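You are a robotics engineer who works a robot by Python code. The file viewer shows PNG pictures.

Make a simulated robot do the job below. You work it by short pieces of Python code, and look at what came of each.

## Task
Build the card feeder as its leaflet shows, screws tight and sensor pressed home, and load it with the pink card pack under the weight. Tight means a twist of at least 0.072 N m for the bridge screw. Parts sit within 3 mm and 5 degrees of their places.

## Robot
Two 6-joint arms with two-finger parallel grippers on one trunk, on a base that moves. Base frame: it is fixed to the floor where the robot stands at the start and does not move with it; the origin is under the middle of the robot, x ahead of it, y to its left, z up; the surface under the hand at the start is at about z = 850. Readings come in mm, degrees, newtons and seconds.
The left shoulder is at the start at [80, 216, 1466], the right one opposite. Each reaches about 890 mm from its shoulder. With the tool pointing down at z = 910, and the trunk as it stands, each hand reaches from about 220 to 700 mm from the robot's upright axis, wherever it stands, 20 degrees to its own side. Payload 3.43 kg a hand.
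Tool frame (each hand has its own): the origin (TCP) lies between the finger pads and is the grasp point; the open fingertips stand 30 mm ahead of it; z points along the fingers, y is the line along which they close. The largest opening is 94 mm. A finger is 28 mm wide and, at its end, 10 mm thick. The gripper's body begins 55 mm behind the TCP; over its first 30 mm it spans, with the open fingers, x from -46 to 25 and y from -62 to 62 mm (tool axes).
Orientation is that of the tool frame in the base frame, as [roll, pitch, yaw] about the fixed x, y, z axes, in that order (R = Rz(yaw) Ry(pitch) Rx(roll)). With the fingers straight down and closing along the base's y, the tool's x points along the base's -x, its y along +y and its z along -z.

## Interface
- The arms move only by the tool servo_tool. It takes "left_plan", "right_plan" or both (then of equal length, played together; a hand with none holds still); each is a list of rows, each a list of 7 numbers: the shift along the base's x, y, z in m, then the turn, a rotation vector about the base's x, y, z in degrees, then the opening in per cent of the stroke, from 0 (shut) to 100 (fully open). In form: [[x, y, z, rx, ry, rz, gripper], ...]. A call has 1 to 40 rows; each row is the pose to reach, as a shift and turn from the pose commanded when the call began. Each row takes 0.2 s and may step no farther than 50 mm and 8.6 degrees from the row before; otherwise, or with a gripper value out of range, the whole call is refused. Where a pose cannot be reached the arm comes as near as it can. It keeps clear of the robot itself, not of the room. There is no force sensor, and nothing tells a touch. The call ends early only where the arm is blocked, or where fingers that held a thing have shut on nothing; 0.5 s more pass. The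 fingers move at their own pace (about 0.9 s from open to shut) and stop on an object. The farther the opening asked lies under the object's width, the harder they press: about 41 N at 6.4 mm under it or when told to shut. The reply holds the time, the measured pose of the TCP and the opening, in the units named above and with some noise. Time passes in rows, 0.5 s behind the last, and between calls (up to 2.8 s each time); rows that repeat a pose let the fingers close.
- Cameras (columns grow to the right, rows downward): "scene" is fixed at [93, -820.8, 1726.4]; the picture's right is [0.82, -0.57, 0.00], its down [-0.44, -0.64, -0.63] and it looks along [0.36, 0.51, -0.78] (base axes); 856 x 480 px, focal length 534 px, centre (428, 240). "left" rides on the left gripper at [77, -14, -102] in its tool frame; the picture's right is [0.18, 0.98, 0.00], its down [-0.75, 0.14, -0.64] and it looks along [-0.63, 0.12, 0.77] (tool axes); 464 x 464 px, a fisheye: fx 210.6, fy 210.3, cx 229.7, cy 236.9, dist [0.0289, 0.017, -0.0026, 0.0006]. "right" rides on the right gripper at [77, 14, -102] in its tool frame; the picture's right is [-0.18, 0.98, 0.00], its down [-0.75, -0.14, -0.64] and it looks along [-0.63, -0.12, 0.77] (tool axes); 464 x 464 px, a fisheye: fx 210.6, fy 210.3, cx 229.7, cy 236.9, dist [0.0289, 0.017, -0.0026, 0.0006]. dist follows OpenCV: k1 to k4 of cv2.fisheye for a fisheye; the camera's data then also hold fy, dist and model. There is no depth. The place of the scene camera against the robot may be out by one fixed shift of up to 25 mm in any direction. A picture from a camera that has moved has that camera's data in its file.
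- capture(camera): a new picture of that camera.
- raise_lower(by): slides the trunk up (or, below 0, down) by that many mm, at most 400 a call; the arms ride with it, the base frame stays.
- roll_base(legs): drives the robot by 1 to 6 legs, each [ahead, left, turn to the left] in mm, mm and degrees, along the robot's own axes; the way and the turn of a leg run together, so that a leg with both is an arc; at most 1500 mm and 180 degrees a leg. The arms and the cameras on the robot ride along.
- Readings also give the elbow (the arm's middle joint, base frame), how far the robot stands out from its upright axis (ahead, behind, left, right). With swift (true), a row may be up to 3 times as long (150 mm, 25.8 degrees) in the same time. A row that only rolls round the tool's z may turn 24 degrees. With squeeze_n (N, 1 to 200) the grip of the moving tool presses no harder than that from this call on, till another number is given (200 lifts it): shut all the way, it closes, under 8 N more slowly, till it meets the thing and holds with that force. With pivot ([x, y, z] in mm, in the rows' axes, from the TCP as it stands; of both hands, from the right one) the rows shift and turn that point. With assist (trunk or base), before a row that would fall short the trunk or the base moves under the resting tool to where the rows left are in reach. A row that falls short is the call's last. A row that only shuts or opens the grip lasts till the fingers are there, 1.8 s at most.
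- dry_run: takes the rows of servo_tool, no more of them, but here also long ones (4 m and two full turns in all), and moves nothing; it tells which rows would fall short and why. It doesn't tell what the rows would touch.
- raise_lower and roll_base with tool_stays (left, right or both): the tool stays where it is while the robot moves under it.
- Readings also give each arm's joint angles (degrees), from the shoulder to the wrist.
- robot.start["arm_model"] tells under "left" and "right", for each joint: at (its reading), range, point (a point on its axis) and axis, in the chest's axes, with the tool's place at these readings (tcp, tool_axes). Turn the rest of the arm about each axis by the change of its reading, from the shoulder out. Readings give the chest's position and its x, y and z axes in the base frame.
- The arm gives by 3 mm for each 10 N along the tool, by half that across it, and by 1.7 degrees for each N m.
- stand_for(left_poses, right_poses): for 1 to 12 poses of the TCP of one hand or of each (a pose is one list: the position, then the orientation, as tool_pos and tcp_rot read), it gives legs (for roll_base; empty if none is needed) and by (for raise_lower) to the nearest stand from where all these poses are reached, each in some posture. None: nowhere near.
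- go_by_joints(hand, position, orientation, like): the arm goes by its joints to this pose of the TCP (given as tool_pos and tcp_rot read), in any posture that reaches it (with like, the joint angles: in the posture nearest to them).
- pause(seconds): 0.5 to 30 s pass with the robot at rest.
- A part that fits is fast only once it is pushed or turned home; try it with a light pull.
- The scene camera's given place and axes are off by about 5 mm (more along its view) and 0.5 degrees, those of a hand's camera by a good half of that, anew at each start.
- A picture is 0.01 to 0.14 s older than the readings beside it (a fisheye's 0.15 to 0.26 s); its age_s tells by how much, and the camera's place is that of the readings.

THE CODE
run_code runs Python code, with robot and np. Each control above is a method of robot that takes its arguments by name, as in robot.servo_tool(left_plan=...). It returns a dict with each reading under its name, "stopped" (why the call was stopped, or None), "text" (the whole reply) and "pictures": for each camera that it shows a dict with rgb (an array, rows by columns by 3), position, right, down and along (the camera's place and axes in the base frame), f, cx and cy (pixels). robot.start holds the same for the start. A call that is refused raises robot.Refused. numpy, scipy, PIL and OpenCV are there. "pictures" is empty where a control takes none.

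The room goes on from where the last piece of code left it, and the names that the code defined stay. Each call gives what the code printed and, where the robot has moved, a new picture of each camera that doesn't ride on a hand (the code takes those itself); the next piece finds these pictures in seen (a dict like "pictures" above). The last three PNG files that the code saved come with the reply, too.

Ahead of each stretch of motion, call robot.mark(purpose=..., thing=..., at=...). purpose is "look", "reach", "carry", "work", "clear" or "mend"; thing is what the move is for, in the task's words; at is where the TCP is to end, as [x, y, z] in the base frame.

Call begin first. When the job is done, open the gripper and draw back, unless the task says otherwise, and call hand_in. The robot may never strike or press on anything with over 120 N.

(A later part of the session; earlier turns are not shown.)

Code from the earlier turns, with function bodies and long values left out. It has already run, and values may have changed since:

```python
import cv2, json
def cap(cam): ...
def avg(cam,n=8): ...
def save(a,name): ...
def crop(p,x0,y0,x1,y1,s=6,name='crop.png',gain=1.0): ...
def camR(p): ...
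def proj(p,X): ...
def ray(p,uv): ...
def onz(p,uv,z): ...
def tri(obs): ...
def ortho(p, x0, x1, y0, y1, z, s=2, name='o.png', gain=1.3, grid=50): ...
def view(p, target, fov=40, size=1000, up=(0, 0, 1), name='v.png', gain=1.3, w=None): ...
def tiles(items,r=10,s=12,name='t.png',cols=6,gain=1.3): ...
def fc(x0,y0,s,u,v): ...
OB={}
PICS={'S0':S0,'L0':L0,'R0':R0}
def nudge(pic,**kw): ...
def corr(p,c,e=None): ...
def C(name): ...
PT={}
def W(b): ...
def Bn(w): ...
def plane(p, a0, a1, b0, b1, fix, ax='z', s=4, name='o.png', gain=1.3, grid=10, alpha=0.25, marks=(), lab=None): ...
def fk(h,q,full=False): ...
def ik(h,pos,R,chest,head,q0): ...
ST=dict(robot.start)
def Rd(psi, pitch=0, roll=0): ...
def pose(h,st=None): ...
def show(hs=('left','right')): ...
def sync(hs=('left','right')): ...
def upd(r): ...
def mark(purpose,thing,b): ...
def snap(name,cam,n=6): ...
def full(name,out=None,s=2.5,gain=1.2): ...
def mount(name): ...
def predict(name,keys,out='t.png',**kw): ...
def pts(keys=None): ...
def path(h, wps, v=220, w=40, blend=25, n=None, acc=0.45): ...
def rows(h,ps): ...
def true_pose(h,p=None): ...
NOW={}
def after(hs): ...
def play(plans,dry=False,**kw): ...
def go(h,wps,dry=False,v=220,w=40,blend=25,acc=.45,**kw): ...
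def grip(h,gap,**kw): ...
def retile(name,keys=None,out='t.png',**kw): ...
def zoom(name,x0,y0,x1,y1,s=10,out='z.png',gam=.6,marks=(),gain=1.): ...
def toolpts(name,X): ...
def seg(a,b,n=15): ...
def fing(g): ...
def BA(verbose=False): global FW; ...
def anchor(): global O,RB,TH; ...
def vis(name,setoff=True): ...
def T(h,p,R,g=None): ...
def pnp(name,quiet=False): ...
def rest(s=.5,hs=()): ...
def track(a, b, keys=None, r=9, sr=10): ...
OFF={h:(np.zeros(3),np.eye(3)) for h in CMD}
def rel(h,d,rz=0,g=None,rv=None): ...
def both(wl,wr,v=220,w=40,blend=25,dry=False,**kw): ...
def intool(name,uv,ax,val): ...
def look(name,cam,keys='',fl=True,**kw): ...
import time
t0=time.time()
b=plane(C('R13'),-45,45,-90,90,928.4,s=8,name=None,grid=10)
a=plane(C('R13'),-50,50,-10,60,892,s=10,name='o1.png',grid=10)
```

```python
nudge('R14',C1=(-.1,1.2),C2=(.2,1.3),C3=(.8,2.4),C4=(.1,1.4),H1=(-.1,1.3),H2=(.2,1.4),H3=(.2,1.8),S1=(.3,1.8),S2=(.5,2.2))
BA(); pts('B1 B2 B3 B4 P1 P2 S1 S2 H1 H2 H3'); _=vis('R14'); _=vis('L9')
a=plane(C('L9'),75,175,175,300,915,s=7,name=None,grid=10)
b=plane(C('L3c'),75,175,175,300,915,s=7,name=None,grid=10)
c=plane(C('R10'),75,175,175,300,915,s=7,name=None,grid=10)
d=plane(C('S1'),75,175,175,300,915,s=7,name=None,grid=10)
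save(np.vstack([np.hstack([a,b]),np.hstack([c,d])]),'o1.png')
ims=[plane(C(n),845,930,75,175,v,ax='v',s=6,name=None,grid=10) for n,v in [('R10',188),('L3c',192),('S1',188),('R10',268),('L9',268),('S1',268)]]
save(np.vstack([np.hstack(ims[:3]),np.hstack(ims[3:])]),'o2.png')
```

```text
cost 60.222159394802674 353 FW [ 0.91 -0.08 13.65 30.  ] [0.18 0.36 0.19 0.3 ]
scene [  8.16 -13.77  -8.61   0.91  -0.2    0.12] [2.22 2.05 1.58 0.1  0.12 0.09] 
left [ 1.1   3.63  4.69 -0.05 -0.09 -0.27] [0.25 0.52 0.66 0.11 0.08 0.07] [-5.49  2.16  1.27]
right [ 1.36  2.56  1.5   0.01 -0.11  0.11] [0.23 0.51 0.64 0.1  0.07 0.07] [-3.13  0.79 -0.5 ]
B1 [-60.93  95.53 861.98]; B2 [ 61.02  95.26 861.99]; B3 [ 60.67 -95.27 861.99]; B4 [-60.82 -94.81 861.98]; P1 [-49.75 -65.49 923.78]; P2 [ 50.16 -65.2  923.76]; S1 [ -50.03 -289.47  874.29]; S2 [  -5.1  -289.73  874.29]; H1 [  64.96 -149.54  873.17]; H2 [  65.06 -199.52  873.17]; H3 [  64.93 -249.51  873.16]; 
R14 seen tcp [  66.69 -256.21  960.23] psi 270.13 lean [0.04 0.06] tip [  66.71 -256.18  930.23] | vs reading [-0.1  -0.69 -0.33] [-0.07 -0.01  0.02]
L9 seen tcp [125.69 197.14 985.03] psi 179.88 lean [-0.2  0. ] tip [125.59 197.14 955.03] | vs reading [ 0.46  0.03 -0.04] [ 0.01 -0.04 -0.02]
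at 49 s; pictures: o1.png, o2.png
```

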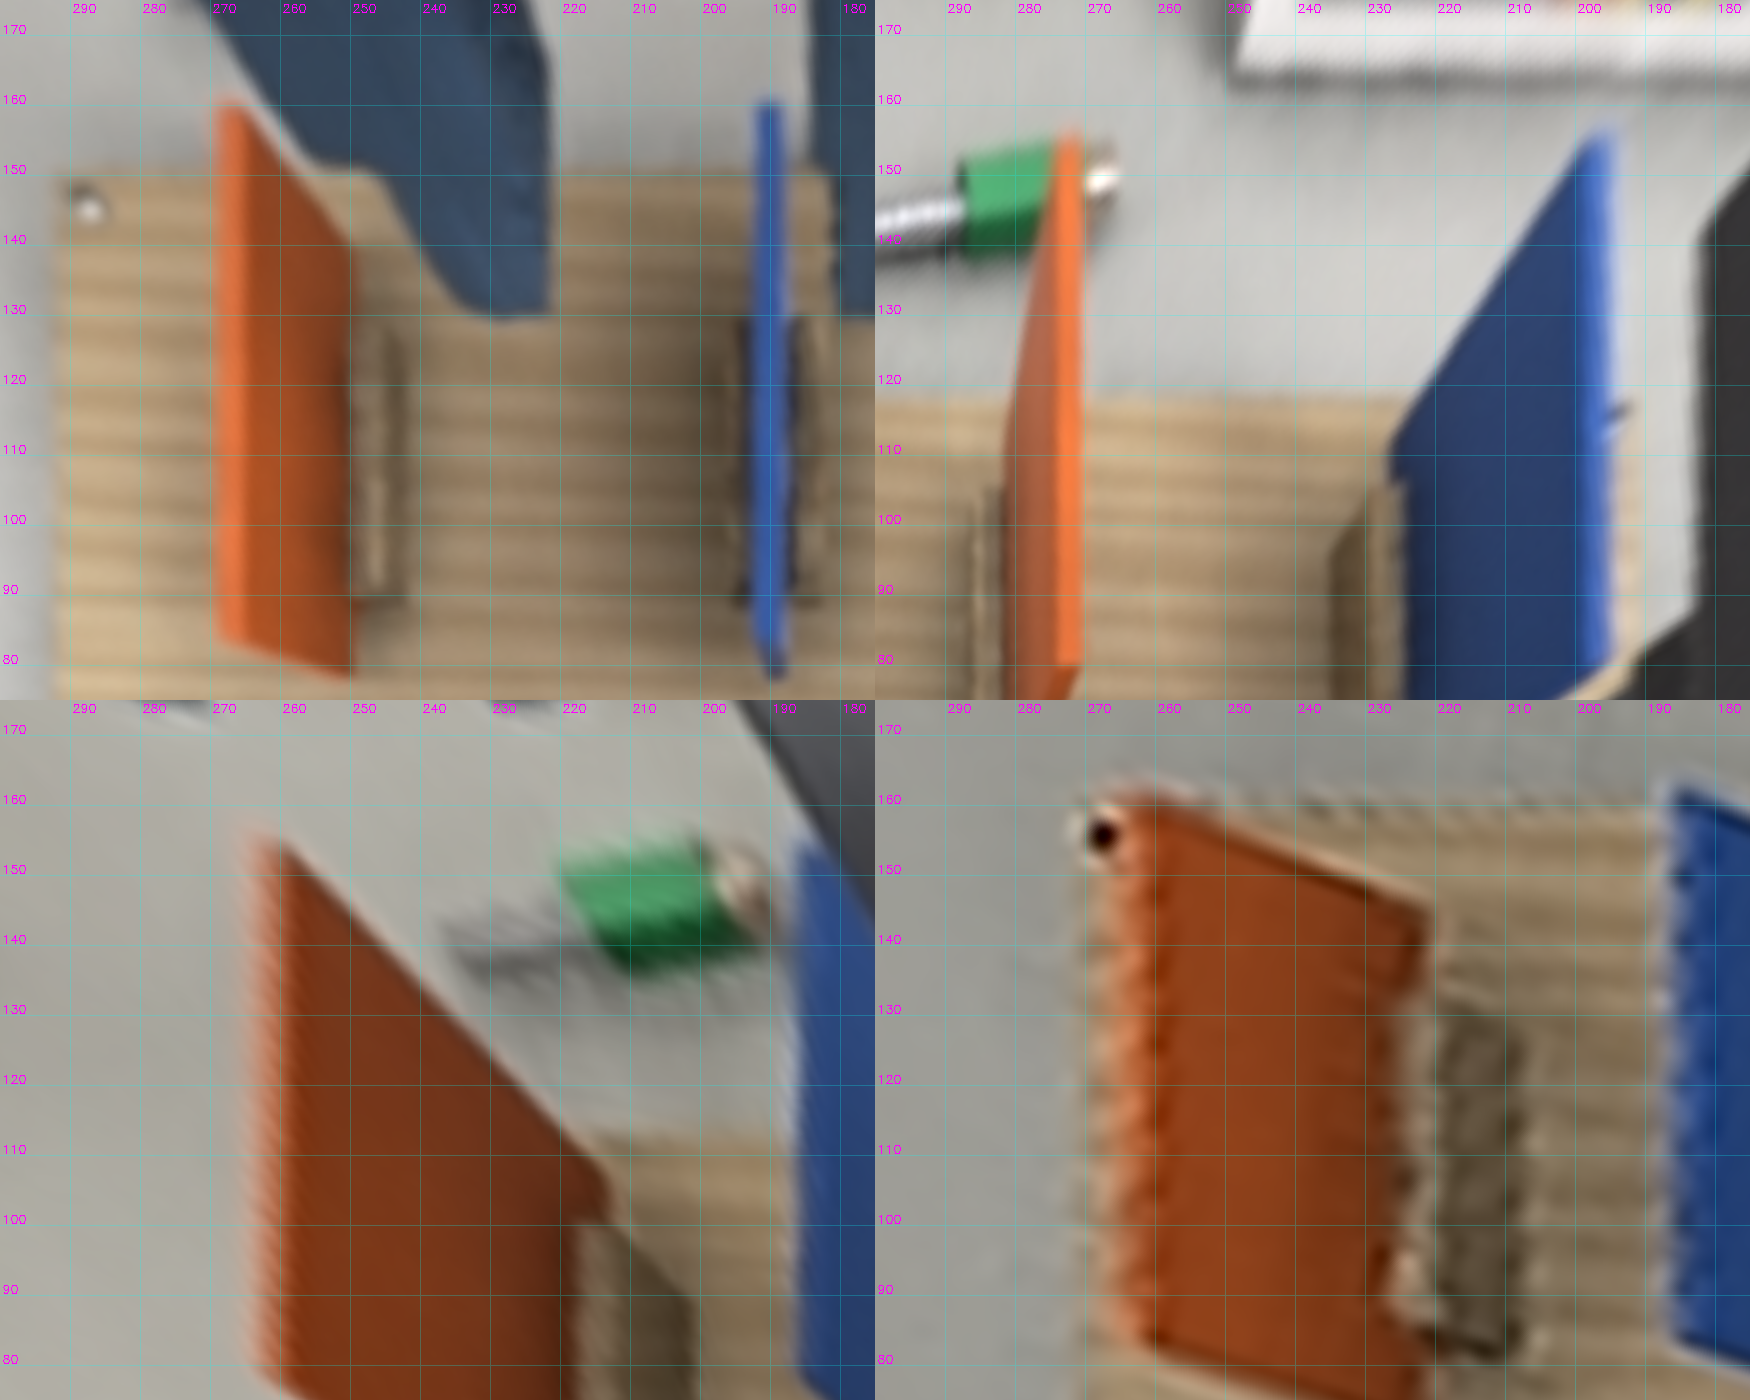

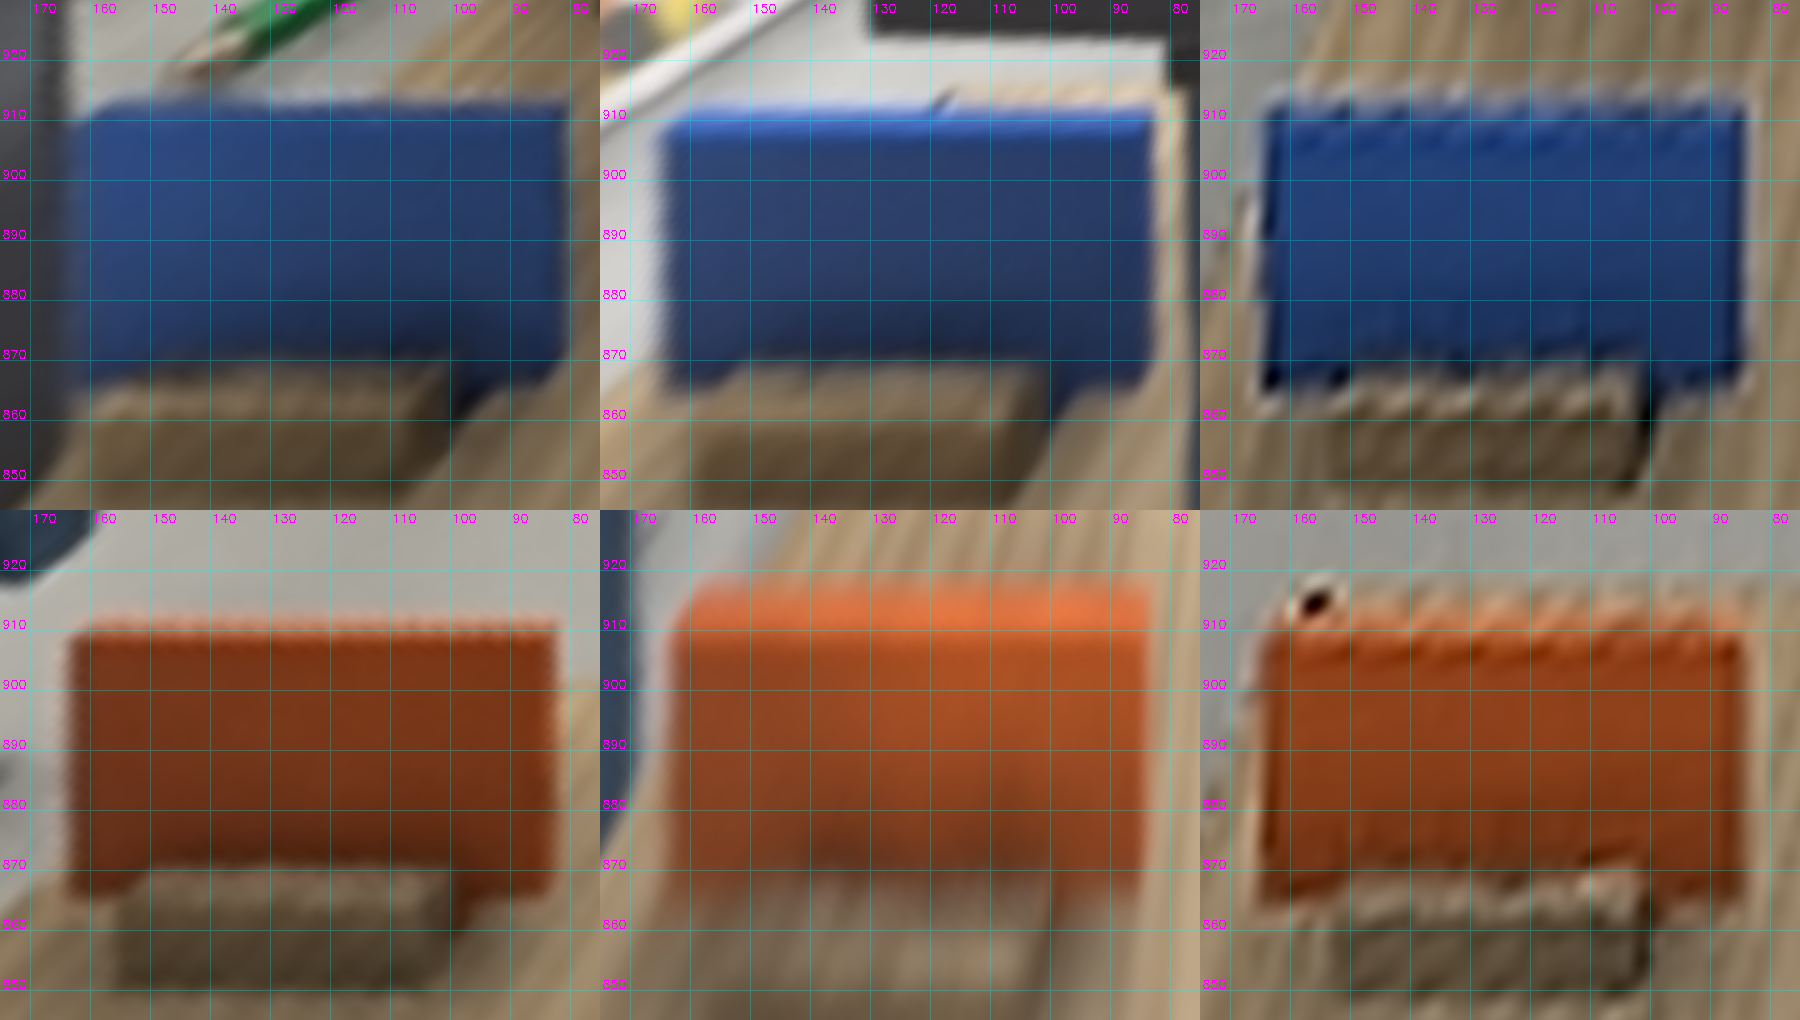

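```python
mark('reach','blue plate',[123.5,190.2,919])
go('left',[T('left',[123.5,190.2,960],Rd(180)),T('left',[123.5,190.2,919],Rd(180))],v=120)
grip('left',0)
print(ST['left_finger_gap'])
look('L15','left')
```

```text
left cmd [124.81 190.06 918.97] is [125.04 189.44 919.3 ] err [ 0.23 -0.62  0.33] [-0.08  0.11 -0.22] read [124.84 190.41 919.66] gap 29.5 q [-19.3  36.7   0.   46.8   0.1 -83.4  19.1]
t 50.6 stopped None chest [30.5, -60.4, 1465.4]
left cmd [124.81 190.06 918.97] is [125.53 190.31 919.53] err [0.72 0.26 0.56] [-0.1   0.01  0.26] read [125.19 190.62 919.36] gap 2.8 q [-19.3  36.8   0.   46.6   0.  -83.3  19.6]
t 51.6 stopped None chest [30.5, -60.2, 1465.4]
2.8
at 52 s; pictures: scene, L15.png
```

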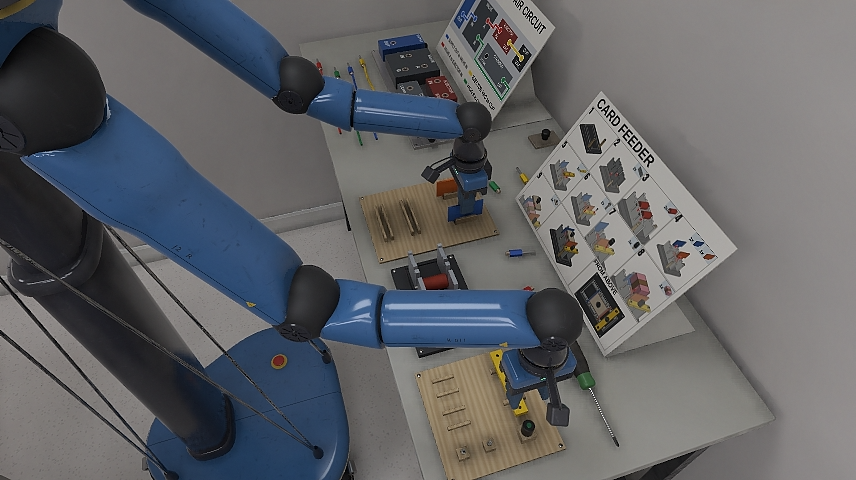

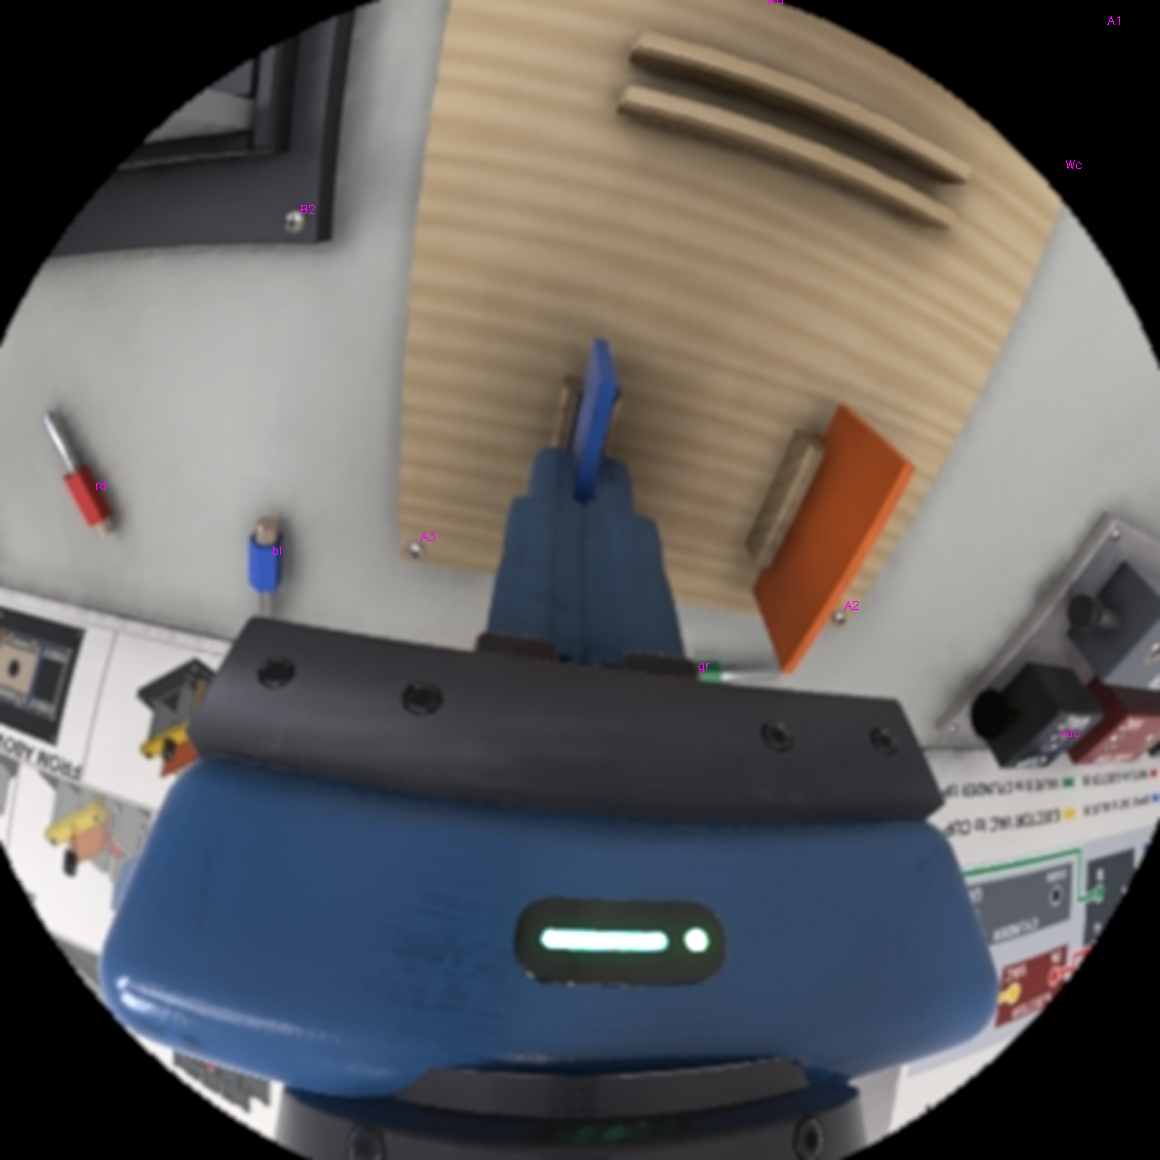

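```python
OFF['left']=(np.zeros(3),np.eye(3))
mark('carry','blue plate',[2,41.3,969])
go('left',[([124.8,190.1,965],Rd(180),None),([80,135,1004],None,None),([2.3,41.3,1004],None,None),([2.3,41.3,997],None,None)],v=170,blend=20)
rest(hs=['left'])
look('L16','left','B1 B2 B3 B4 P1 P2 A4 C1 A3')
```

```text
left cmd [  2.3  41.3 997. ] is [  2.09  40.58 996.4 ] err [-0.21 -0.72 -0.6 ] [-0.05  0.28 -0.09] read [  1.39  40.16 995.66] gap 2.8 q [ -39.6   28.7    0.    74.5    0.2 -103.4   39.4]
t 54.2 stopped None chest [30.6, -60.2, 1465.4]
left cmd [  2.3  41.3 997. ] is [  2.18  40.62 996.5 ] err [-0.12 -0.68 -0.5 ] [-0.04  0.27 -0.09] read [  1.52  40.09 995.76] gap 2.8 q [ -39.6   28.7    0.    74.5    0.1 -103.4   39.4]
t 54.7 stopped None chest [30.6, -60.3, 1465.4]
at 55 s; pictures: scene, L16.png, t_L16.png
```

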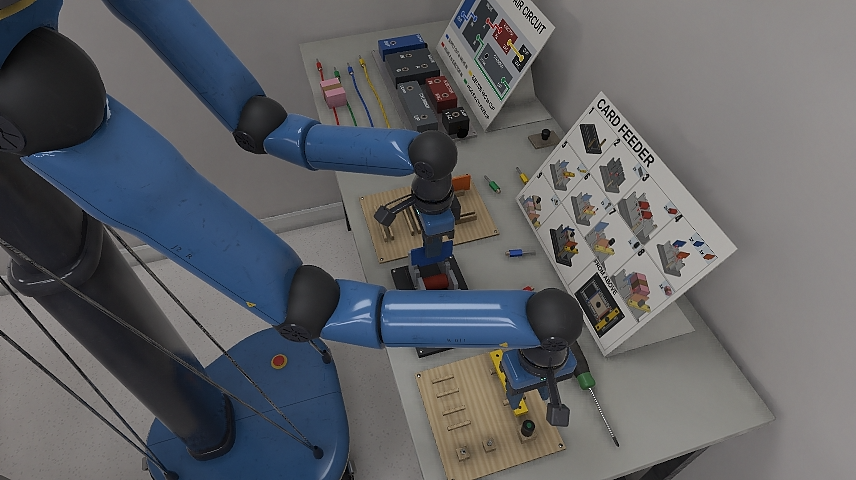

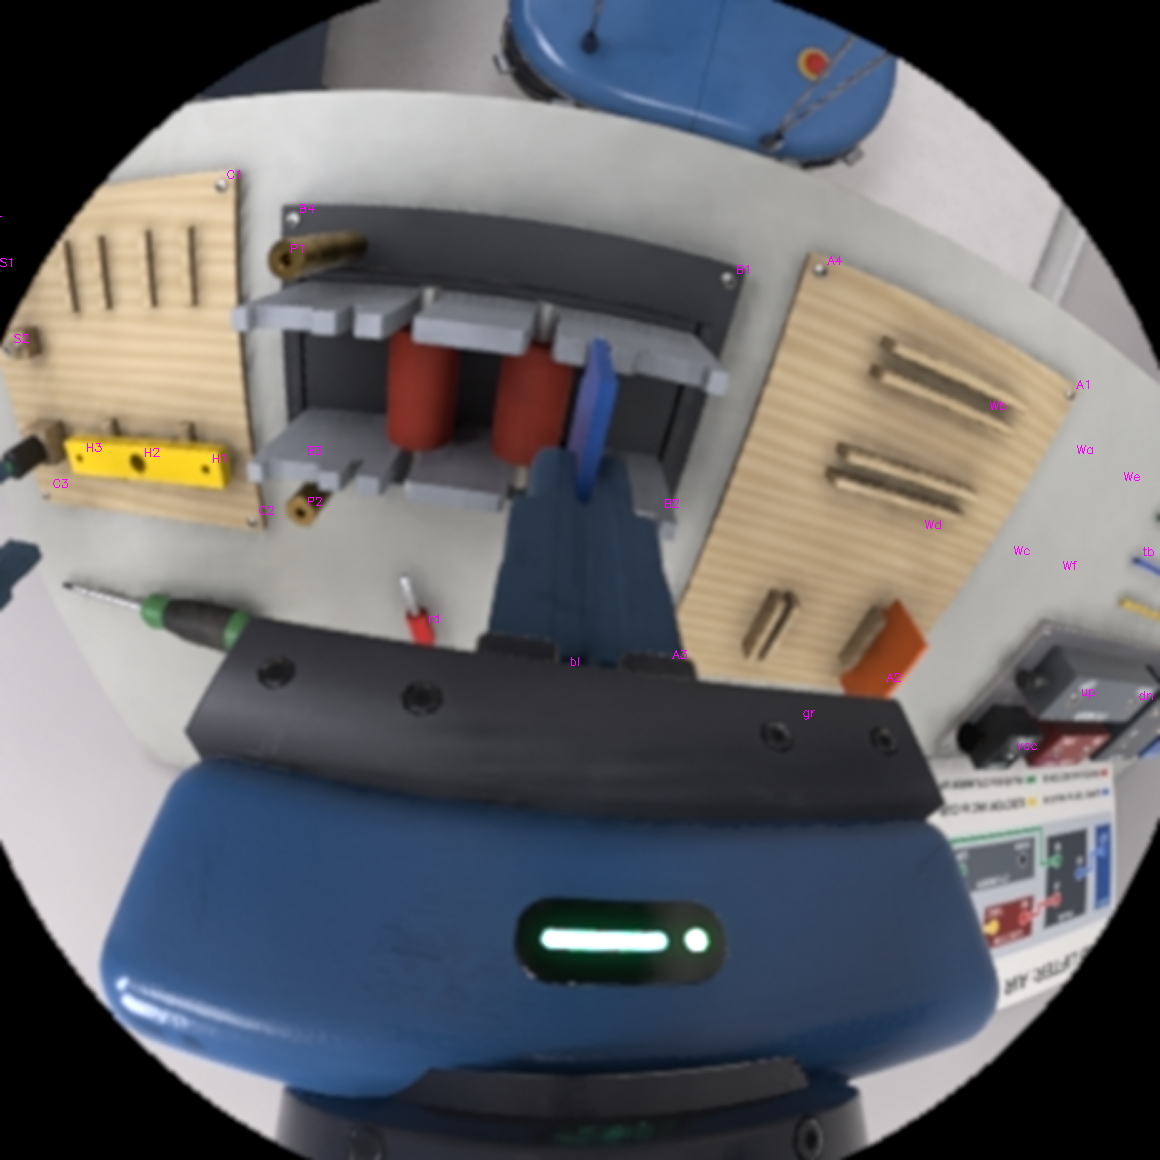

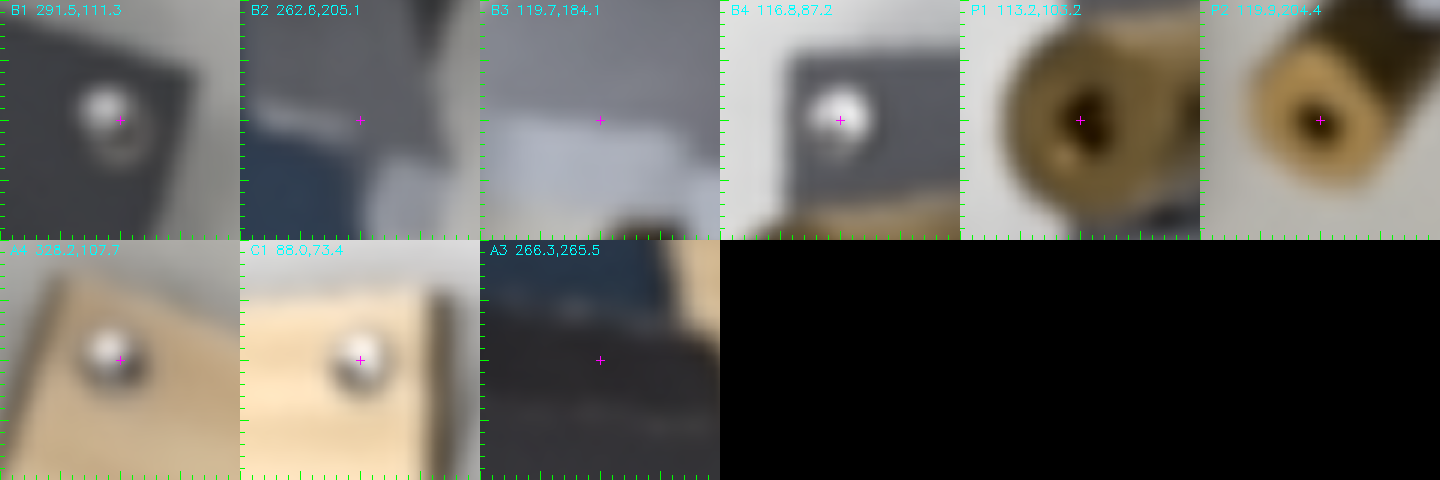

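```python
nudge('L16',B1=(-.6,.2),B2=None,B3=None,B4=(0,.3),P1=(.2,.3),P2=(-.1,.3),A4=(-.7,.1),C1=(.1,.4),A3=None)
pnp('L16'); _=vis('L16',False)
snap('S16','scene')
a=plane(C('L16'),-50,50,20,65,986.5,s=9,name=None,grid=10,gain=1.6)
b=plane(C('L16'),-50,50,20,65,942.5,s=9,name=None,grid=10,gain=1.6)
c=plane(C('L16'),-50,50,-55,60,929,s=9,name=None,grid=10); save(np.hstack([a,b,c]),'o1.png')
a=plane(C('S16'),900,1000,-55,55,39,ax='v',s=9,name='o2.png',grid=10,gain=1.6)
```

```text
B1(0.2,0.0) B4(-0.0,0.1) P1(-0.2,0.1) P2(0.1,-0.2) A4(0.2,0.1) C1(-0.1,-0.0)
L16 seen tcp [  1.9   40.74 996.93] psi 179.91 lean [-0.33  0.01] tip [  1.72  40.75 966.93] | vs reading [-0.28  0.13  0.43] [ 0.05  0.06 -0.  ]
at 55 s; pictures: o1.png, o2.png
```

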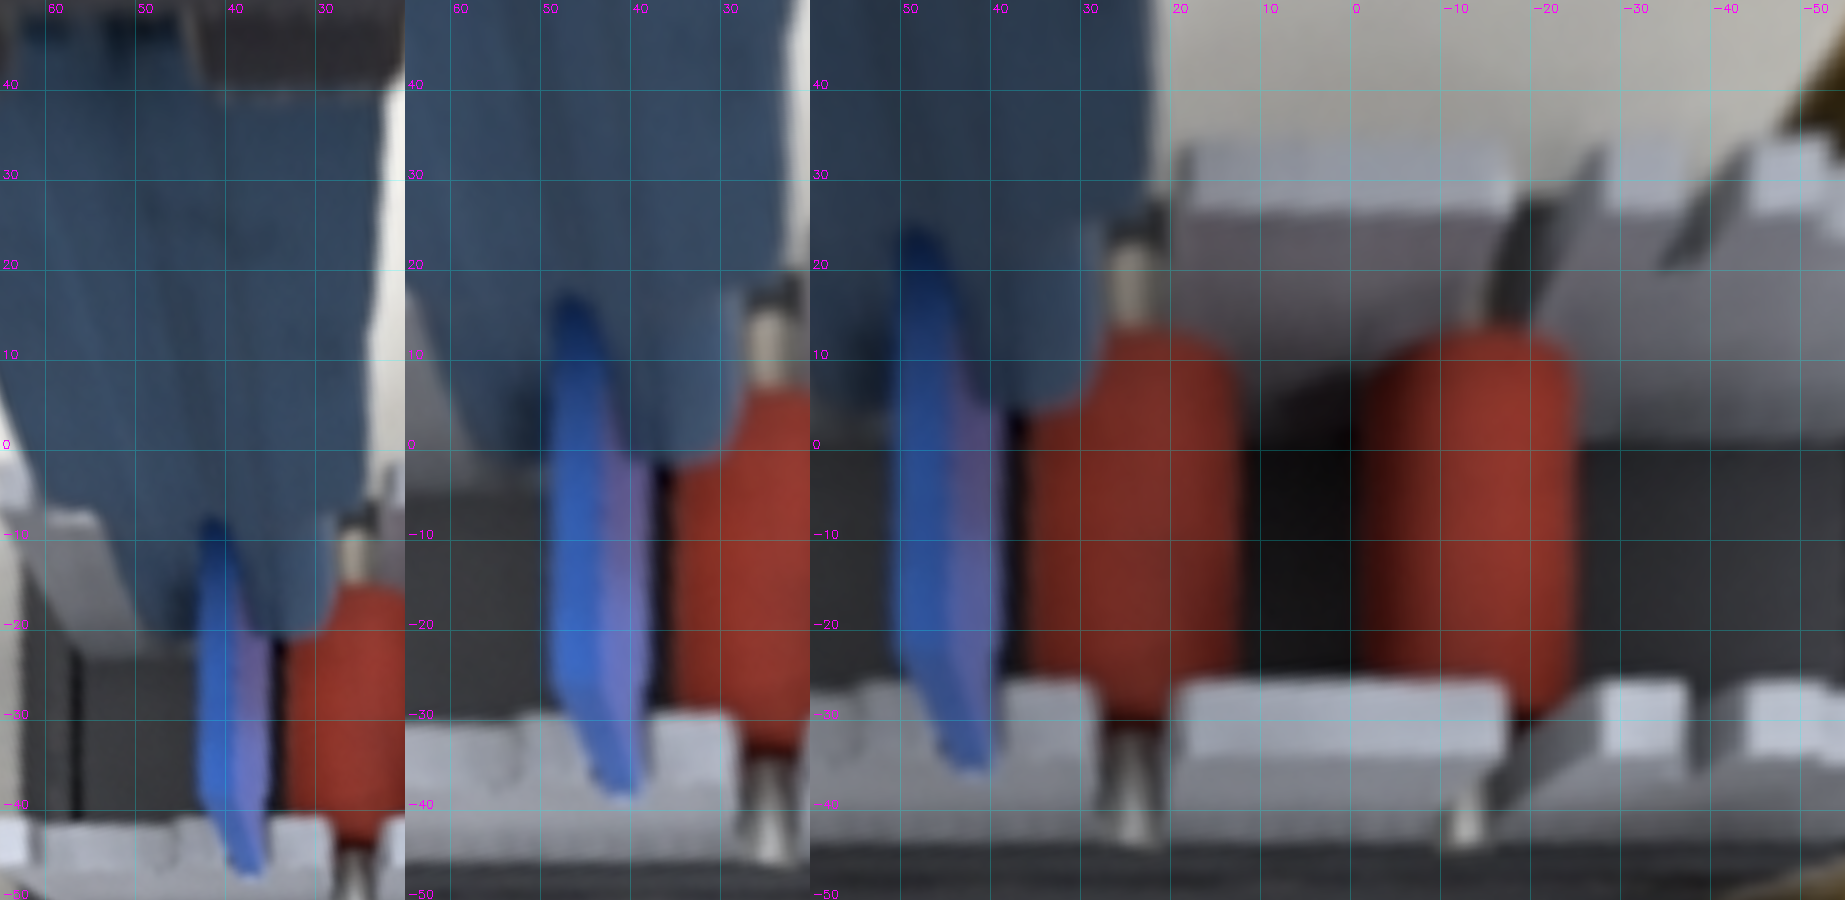

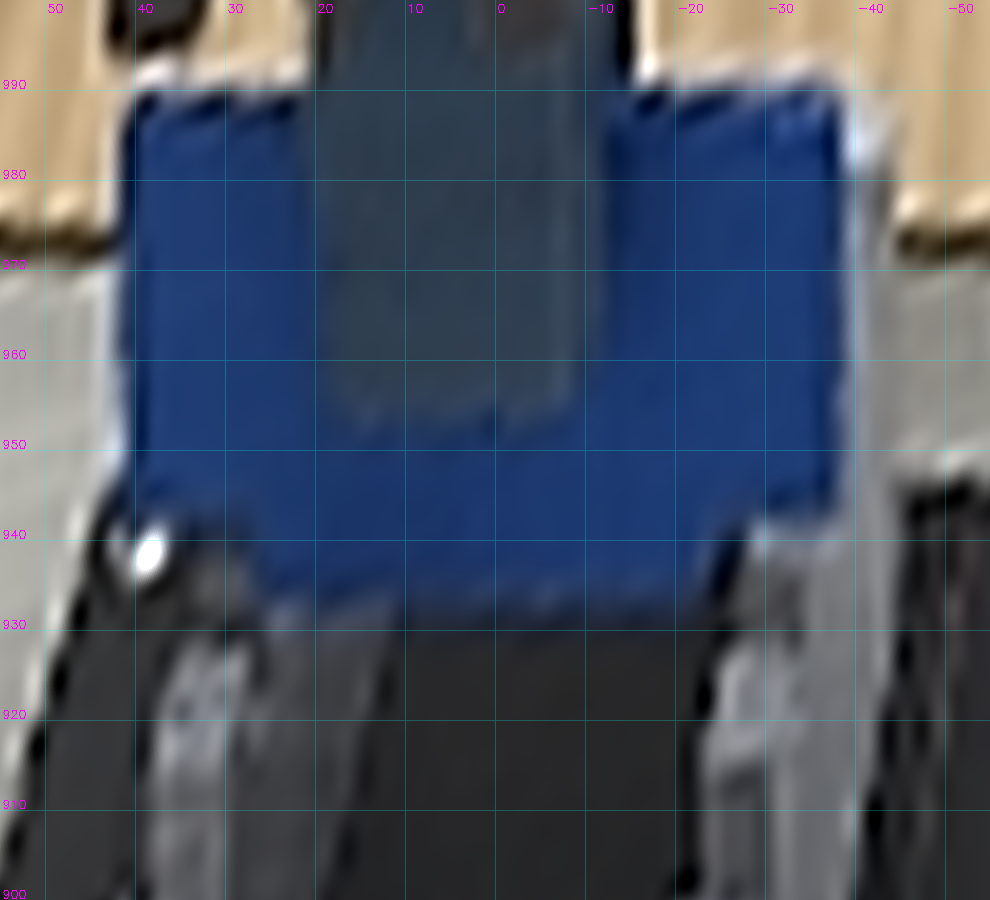

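```python
go('left',[rel('left',[-.7,.4,-2]),rel('left',[-.7,.4,-27.5])],v=40)
rest(hs=['left'])
def autopnp(prev,name,keys,r=6,sr=5):
    # template match of landmarks, warped from the previous view on their own level plane
    OB[name]={}; s=5; a=C(prev); b=C(name)
    for k in keys.split():
        X=onz(a,OB[prev][k],PT[k][2]); m=np.linalg.norm(b['position']-X)/210
        def patch(p,rr):
            g=np.arange(-rr*s,rr*s+1)/s*m; U,V=np.meshgrid(g,g); uv=proj(p,X+np.stack([U,V,0*U],-1)).astype(np.float32)
            return cv2.remap(p['rgb'].astype(np.float32),uv[...,0],uv[...,1],cv2.INTER_CUBIC)
        _,mx,_,l=cv2.minMaxLoc(cv2.matchTemplate(patch(b,r+sr),patch(a,r),cv2.TM_CCOEFF_NORMED))
        if mx>.7: OB[name][k]=tuple(proj(b,X+np.r_[(np.array(l)/s-sr)*m,0]))
    pnp(name)
look('L17','left',fl=False); autopnp('L16','L17','B1 B4 P1 P2 A4 C1'); _=vis('L17',False)
snap('S17','scene'); a=plane(C('S17'),890,990,-55,55,39,ax='v',s=7,name='o2.png',grid=10,gain=1.6)
_=zoom('L17',160,100,320,230,7,'z2.png',gam=.7)
```

```text
left cmd [  1.6  41.7 969.5] is [  1.05  42.04 970.01] err [-0.55  0.34  0.51] [ 0.02  0.21 -0.14] read [  1.88  42.62 970.26] gap 2.8 q [-39.5  28.2   0.   70.6   0.1 -98.9  39.3]
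t 56.2 stopped None chest [30.4, -60.4, 1465.4]
left cmd [  1.6  41.7 969.5] is [  1.09  42.05 970.02] err [-0.51  0.35  0.52] [ 0.01  0.2  -0.14] read [  1.88  42.62 970.26] gap 2.8 q [-39.5  28.2   0.   70.6   0.1 -98.9  39.3]
t 56.7 stopped None chest [30.3, -60.3, 1465.4]
B1(0.2,-0.0) B4(-0.2,0.3) P1(-0.0,0.2) P2(0.0,-0.3) A4(0.1,0.1) C1(-0.2,-0.1)
L17 seen tcp [  1.52  41.91 970.21] psi 179.90 lean [-0.23  0.02] tip [  1.39  41.92 940.21] | vs reading [ 0.43 -0.14  0.19] [0.01 0.03 0.04]
at 57 s; pictures: scene, o2.png, z2.png
```

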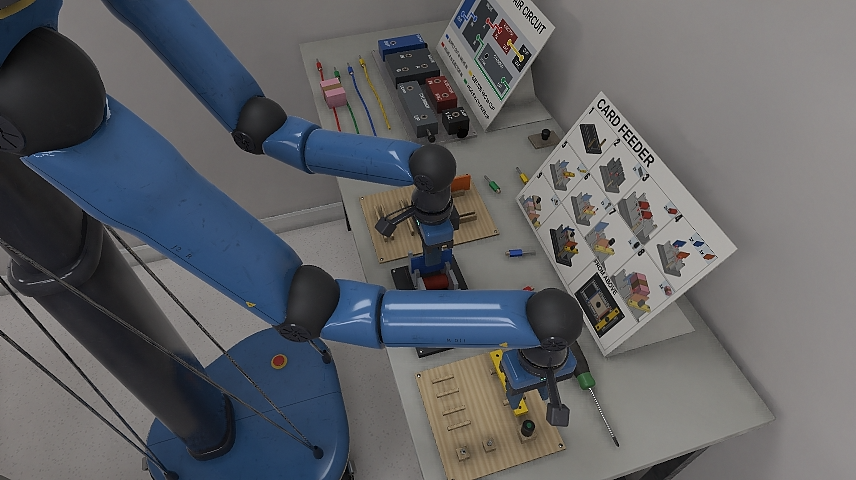

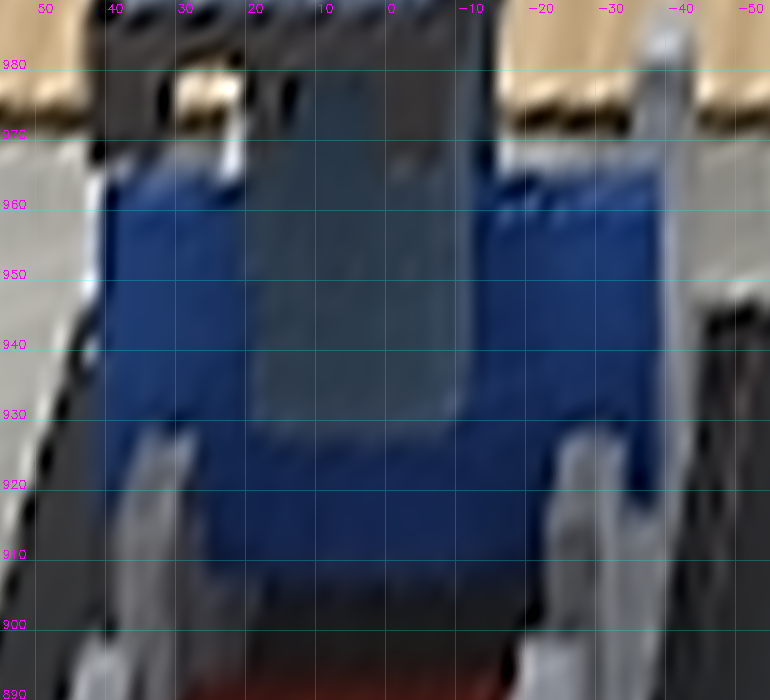

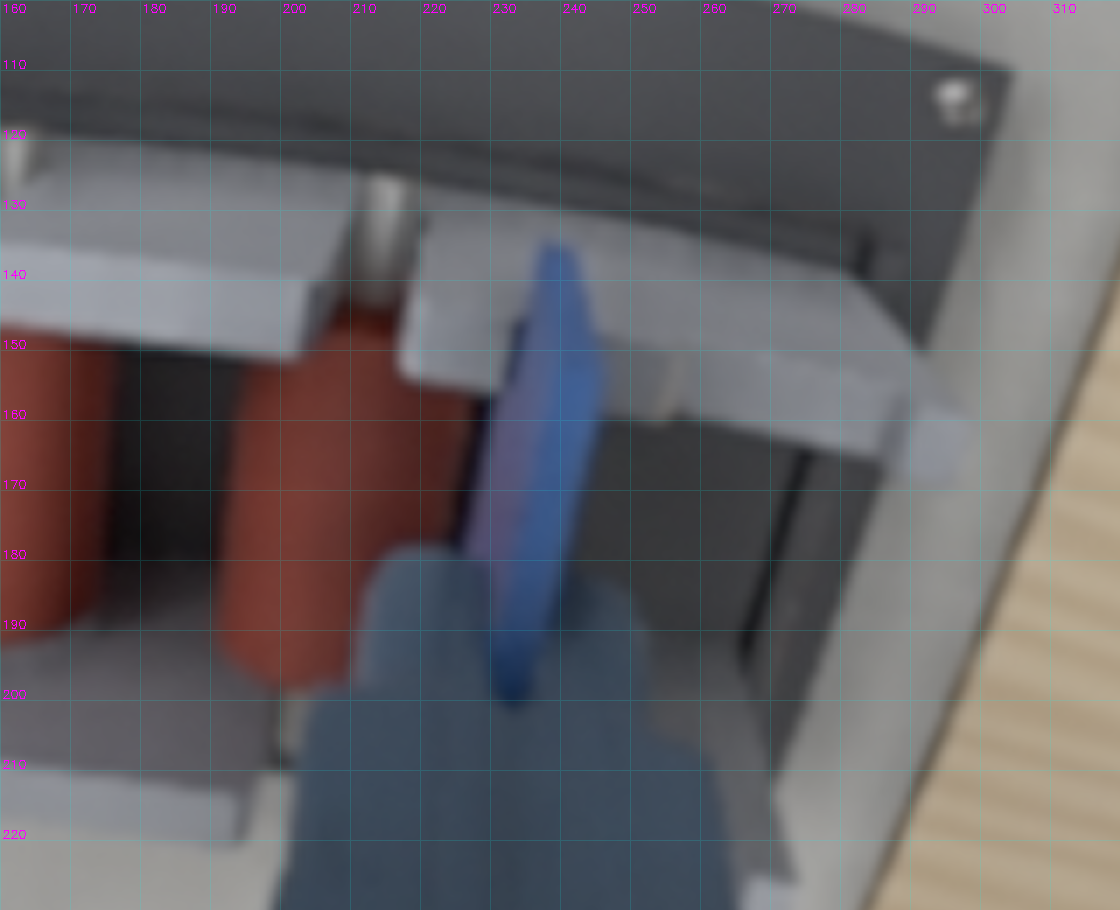

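```python
mark('clear','blue plate',[2,41.5,1005])
grip('left',26)
mark('reach','orange plate',[124.3,270.2,919])
go('left',[([1.6,41.7,1008],None,None),([60,150,1004],None,None),([124.3,270.2,965],None,None),([124.3,270.2,919],None,None)],v=190,blend=15)
grip('left',0); assert 1.5<ST['left_finger_gap']<6
mark('carry','orange plate',[1.5,-40.5,970])
go('left',[([124.3,270.2,965],None,None),([95,120,1004],None,None),([90,-20,1004],None,None),([1.3,-40.2,1004],None,None),([1.3,-40.2,997],None,None)],v=190,blend=30)
rest(hs=['left'])
look('L18','left'); autopnp('L16','L18','B1 B4 P1 A4 C1'); _=vis('L18',False)
a=plane(C('L18'),-50,50,-62,-17,986.5,s=9,name=None,grid=10,gain=1.6)
b=plane(C('L18'),-50,50,-62,-17,942.5,s=9,name=None,grid=10,gain=1.6)
c=plane(C('L18'),-50,50,-60,55,929,s=9,name=None,grid=10); save(np.hstack([a,b,c]),'o1.png')
```

```text
left cmd [  1.6  41.7 969.5] is [  1.42  41.98 969.51] err [-0.18  0.28  0.01] [ 0.02  0.22 -0.14] read [  2.22  42.52 969.76] gap 25.6 q [-39.5  28.2   0.   70.4   0.1 -98.8  39.3]
t 57.5 stopped None chest [30.6, -60.5, 1465.4]
left cmd [124.3 270.2 919. ] is [124.83 270.65 919.42] err [0.53 0.45 0.42] [-0.05  0.13 -0.09] read [124.26 270.43 919.16] gap 25.6 q [-11.2  31.8   0.   55.4   0.  -87.4  11. ]
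t 60.3 stopped None chest [30.3, -60.3, 1465.4]
left cmd [124.3 270.2 919. ] is [124.83 270.86 919.69] err [0.53 0.66 0.69] [-0.05  0.14 -0.09] read [124.33 270.56 919.46] gap 2.8 q [-11.2  31.8   0.   55.5   0.  -87.5  11. ]
t 61.1 stopped None chest [30.5, -60.2, 1465.4]
left cmd [  1.3 -40.2 997. ] is [  1.74 -40.37 996.4 ] err [ 0.44 -0.17 -0.6 ] [ 0.08  0.25 -0.11] read [  0.6  -40.51 996.86] gap 2.7 q [-45.8  39.6   0.   55.5   0.2 -95.3  45.6]
t 64.5 stopped None chest [30.5, -60.2, 1465.4]
left cmd [  1.3 -40.2 997. ] is [  1.91 -40.38 996.09] err [ 0.61 -0.18 -0.91] [ 0.1   0.27 -0.12] read [  0.85 -40.64 996.56] gap 2.7 q [-45.8  39.6   0.   55.6   0.2 -95.3  45.6]
t 65.0 stopped None chest [30.7, -60.6, 1465.4]
B1(0.1,-0.1) B4(0.0,0.2) A4(0.1,0.0) C1(-0.4,-0.0)
L18 seen tcp [  1.82 -40.51 996.78] psi 179.93 lean [-0.27  0.09] tip [  1.68 -40.47 966.78] | vs reading [-0.09 -0.13  0.69] [-0.01  0.01  0.05]
at 65 s; pictures: scene, L18.png, o1.png
```

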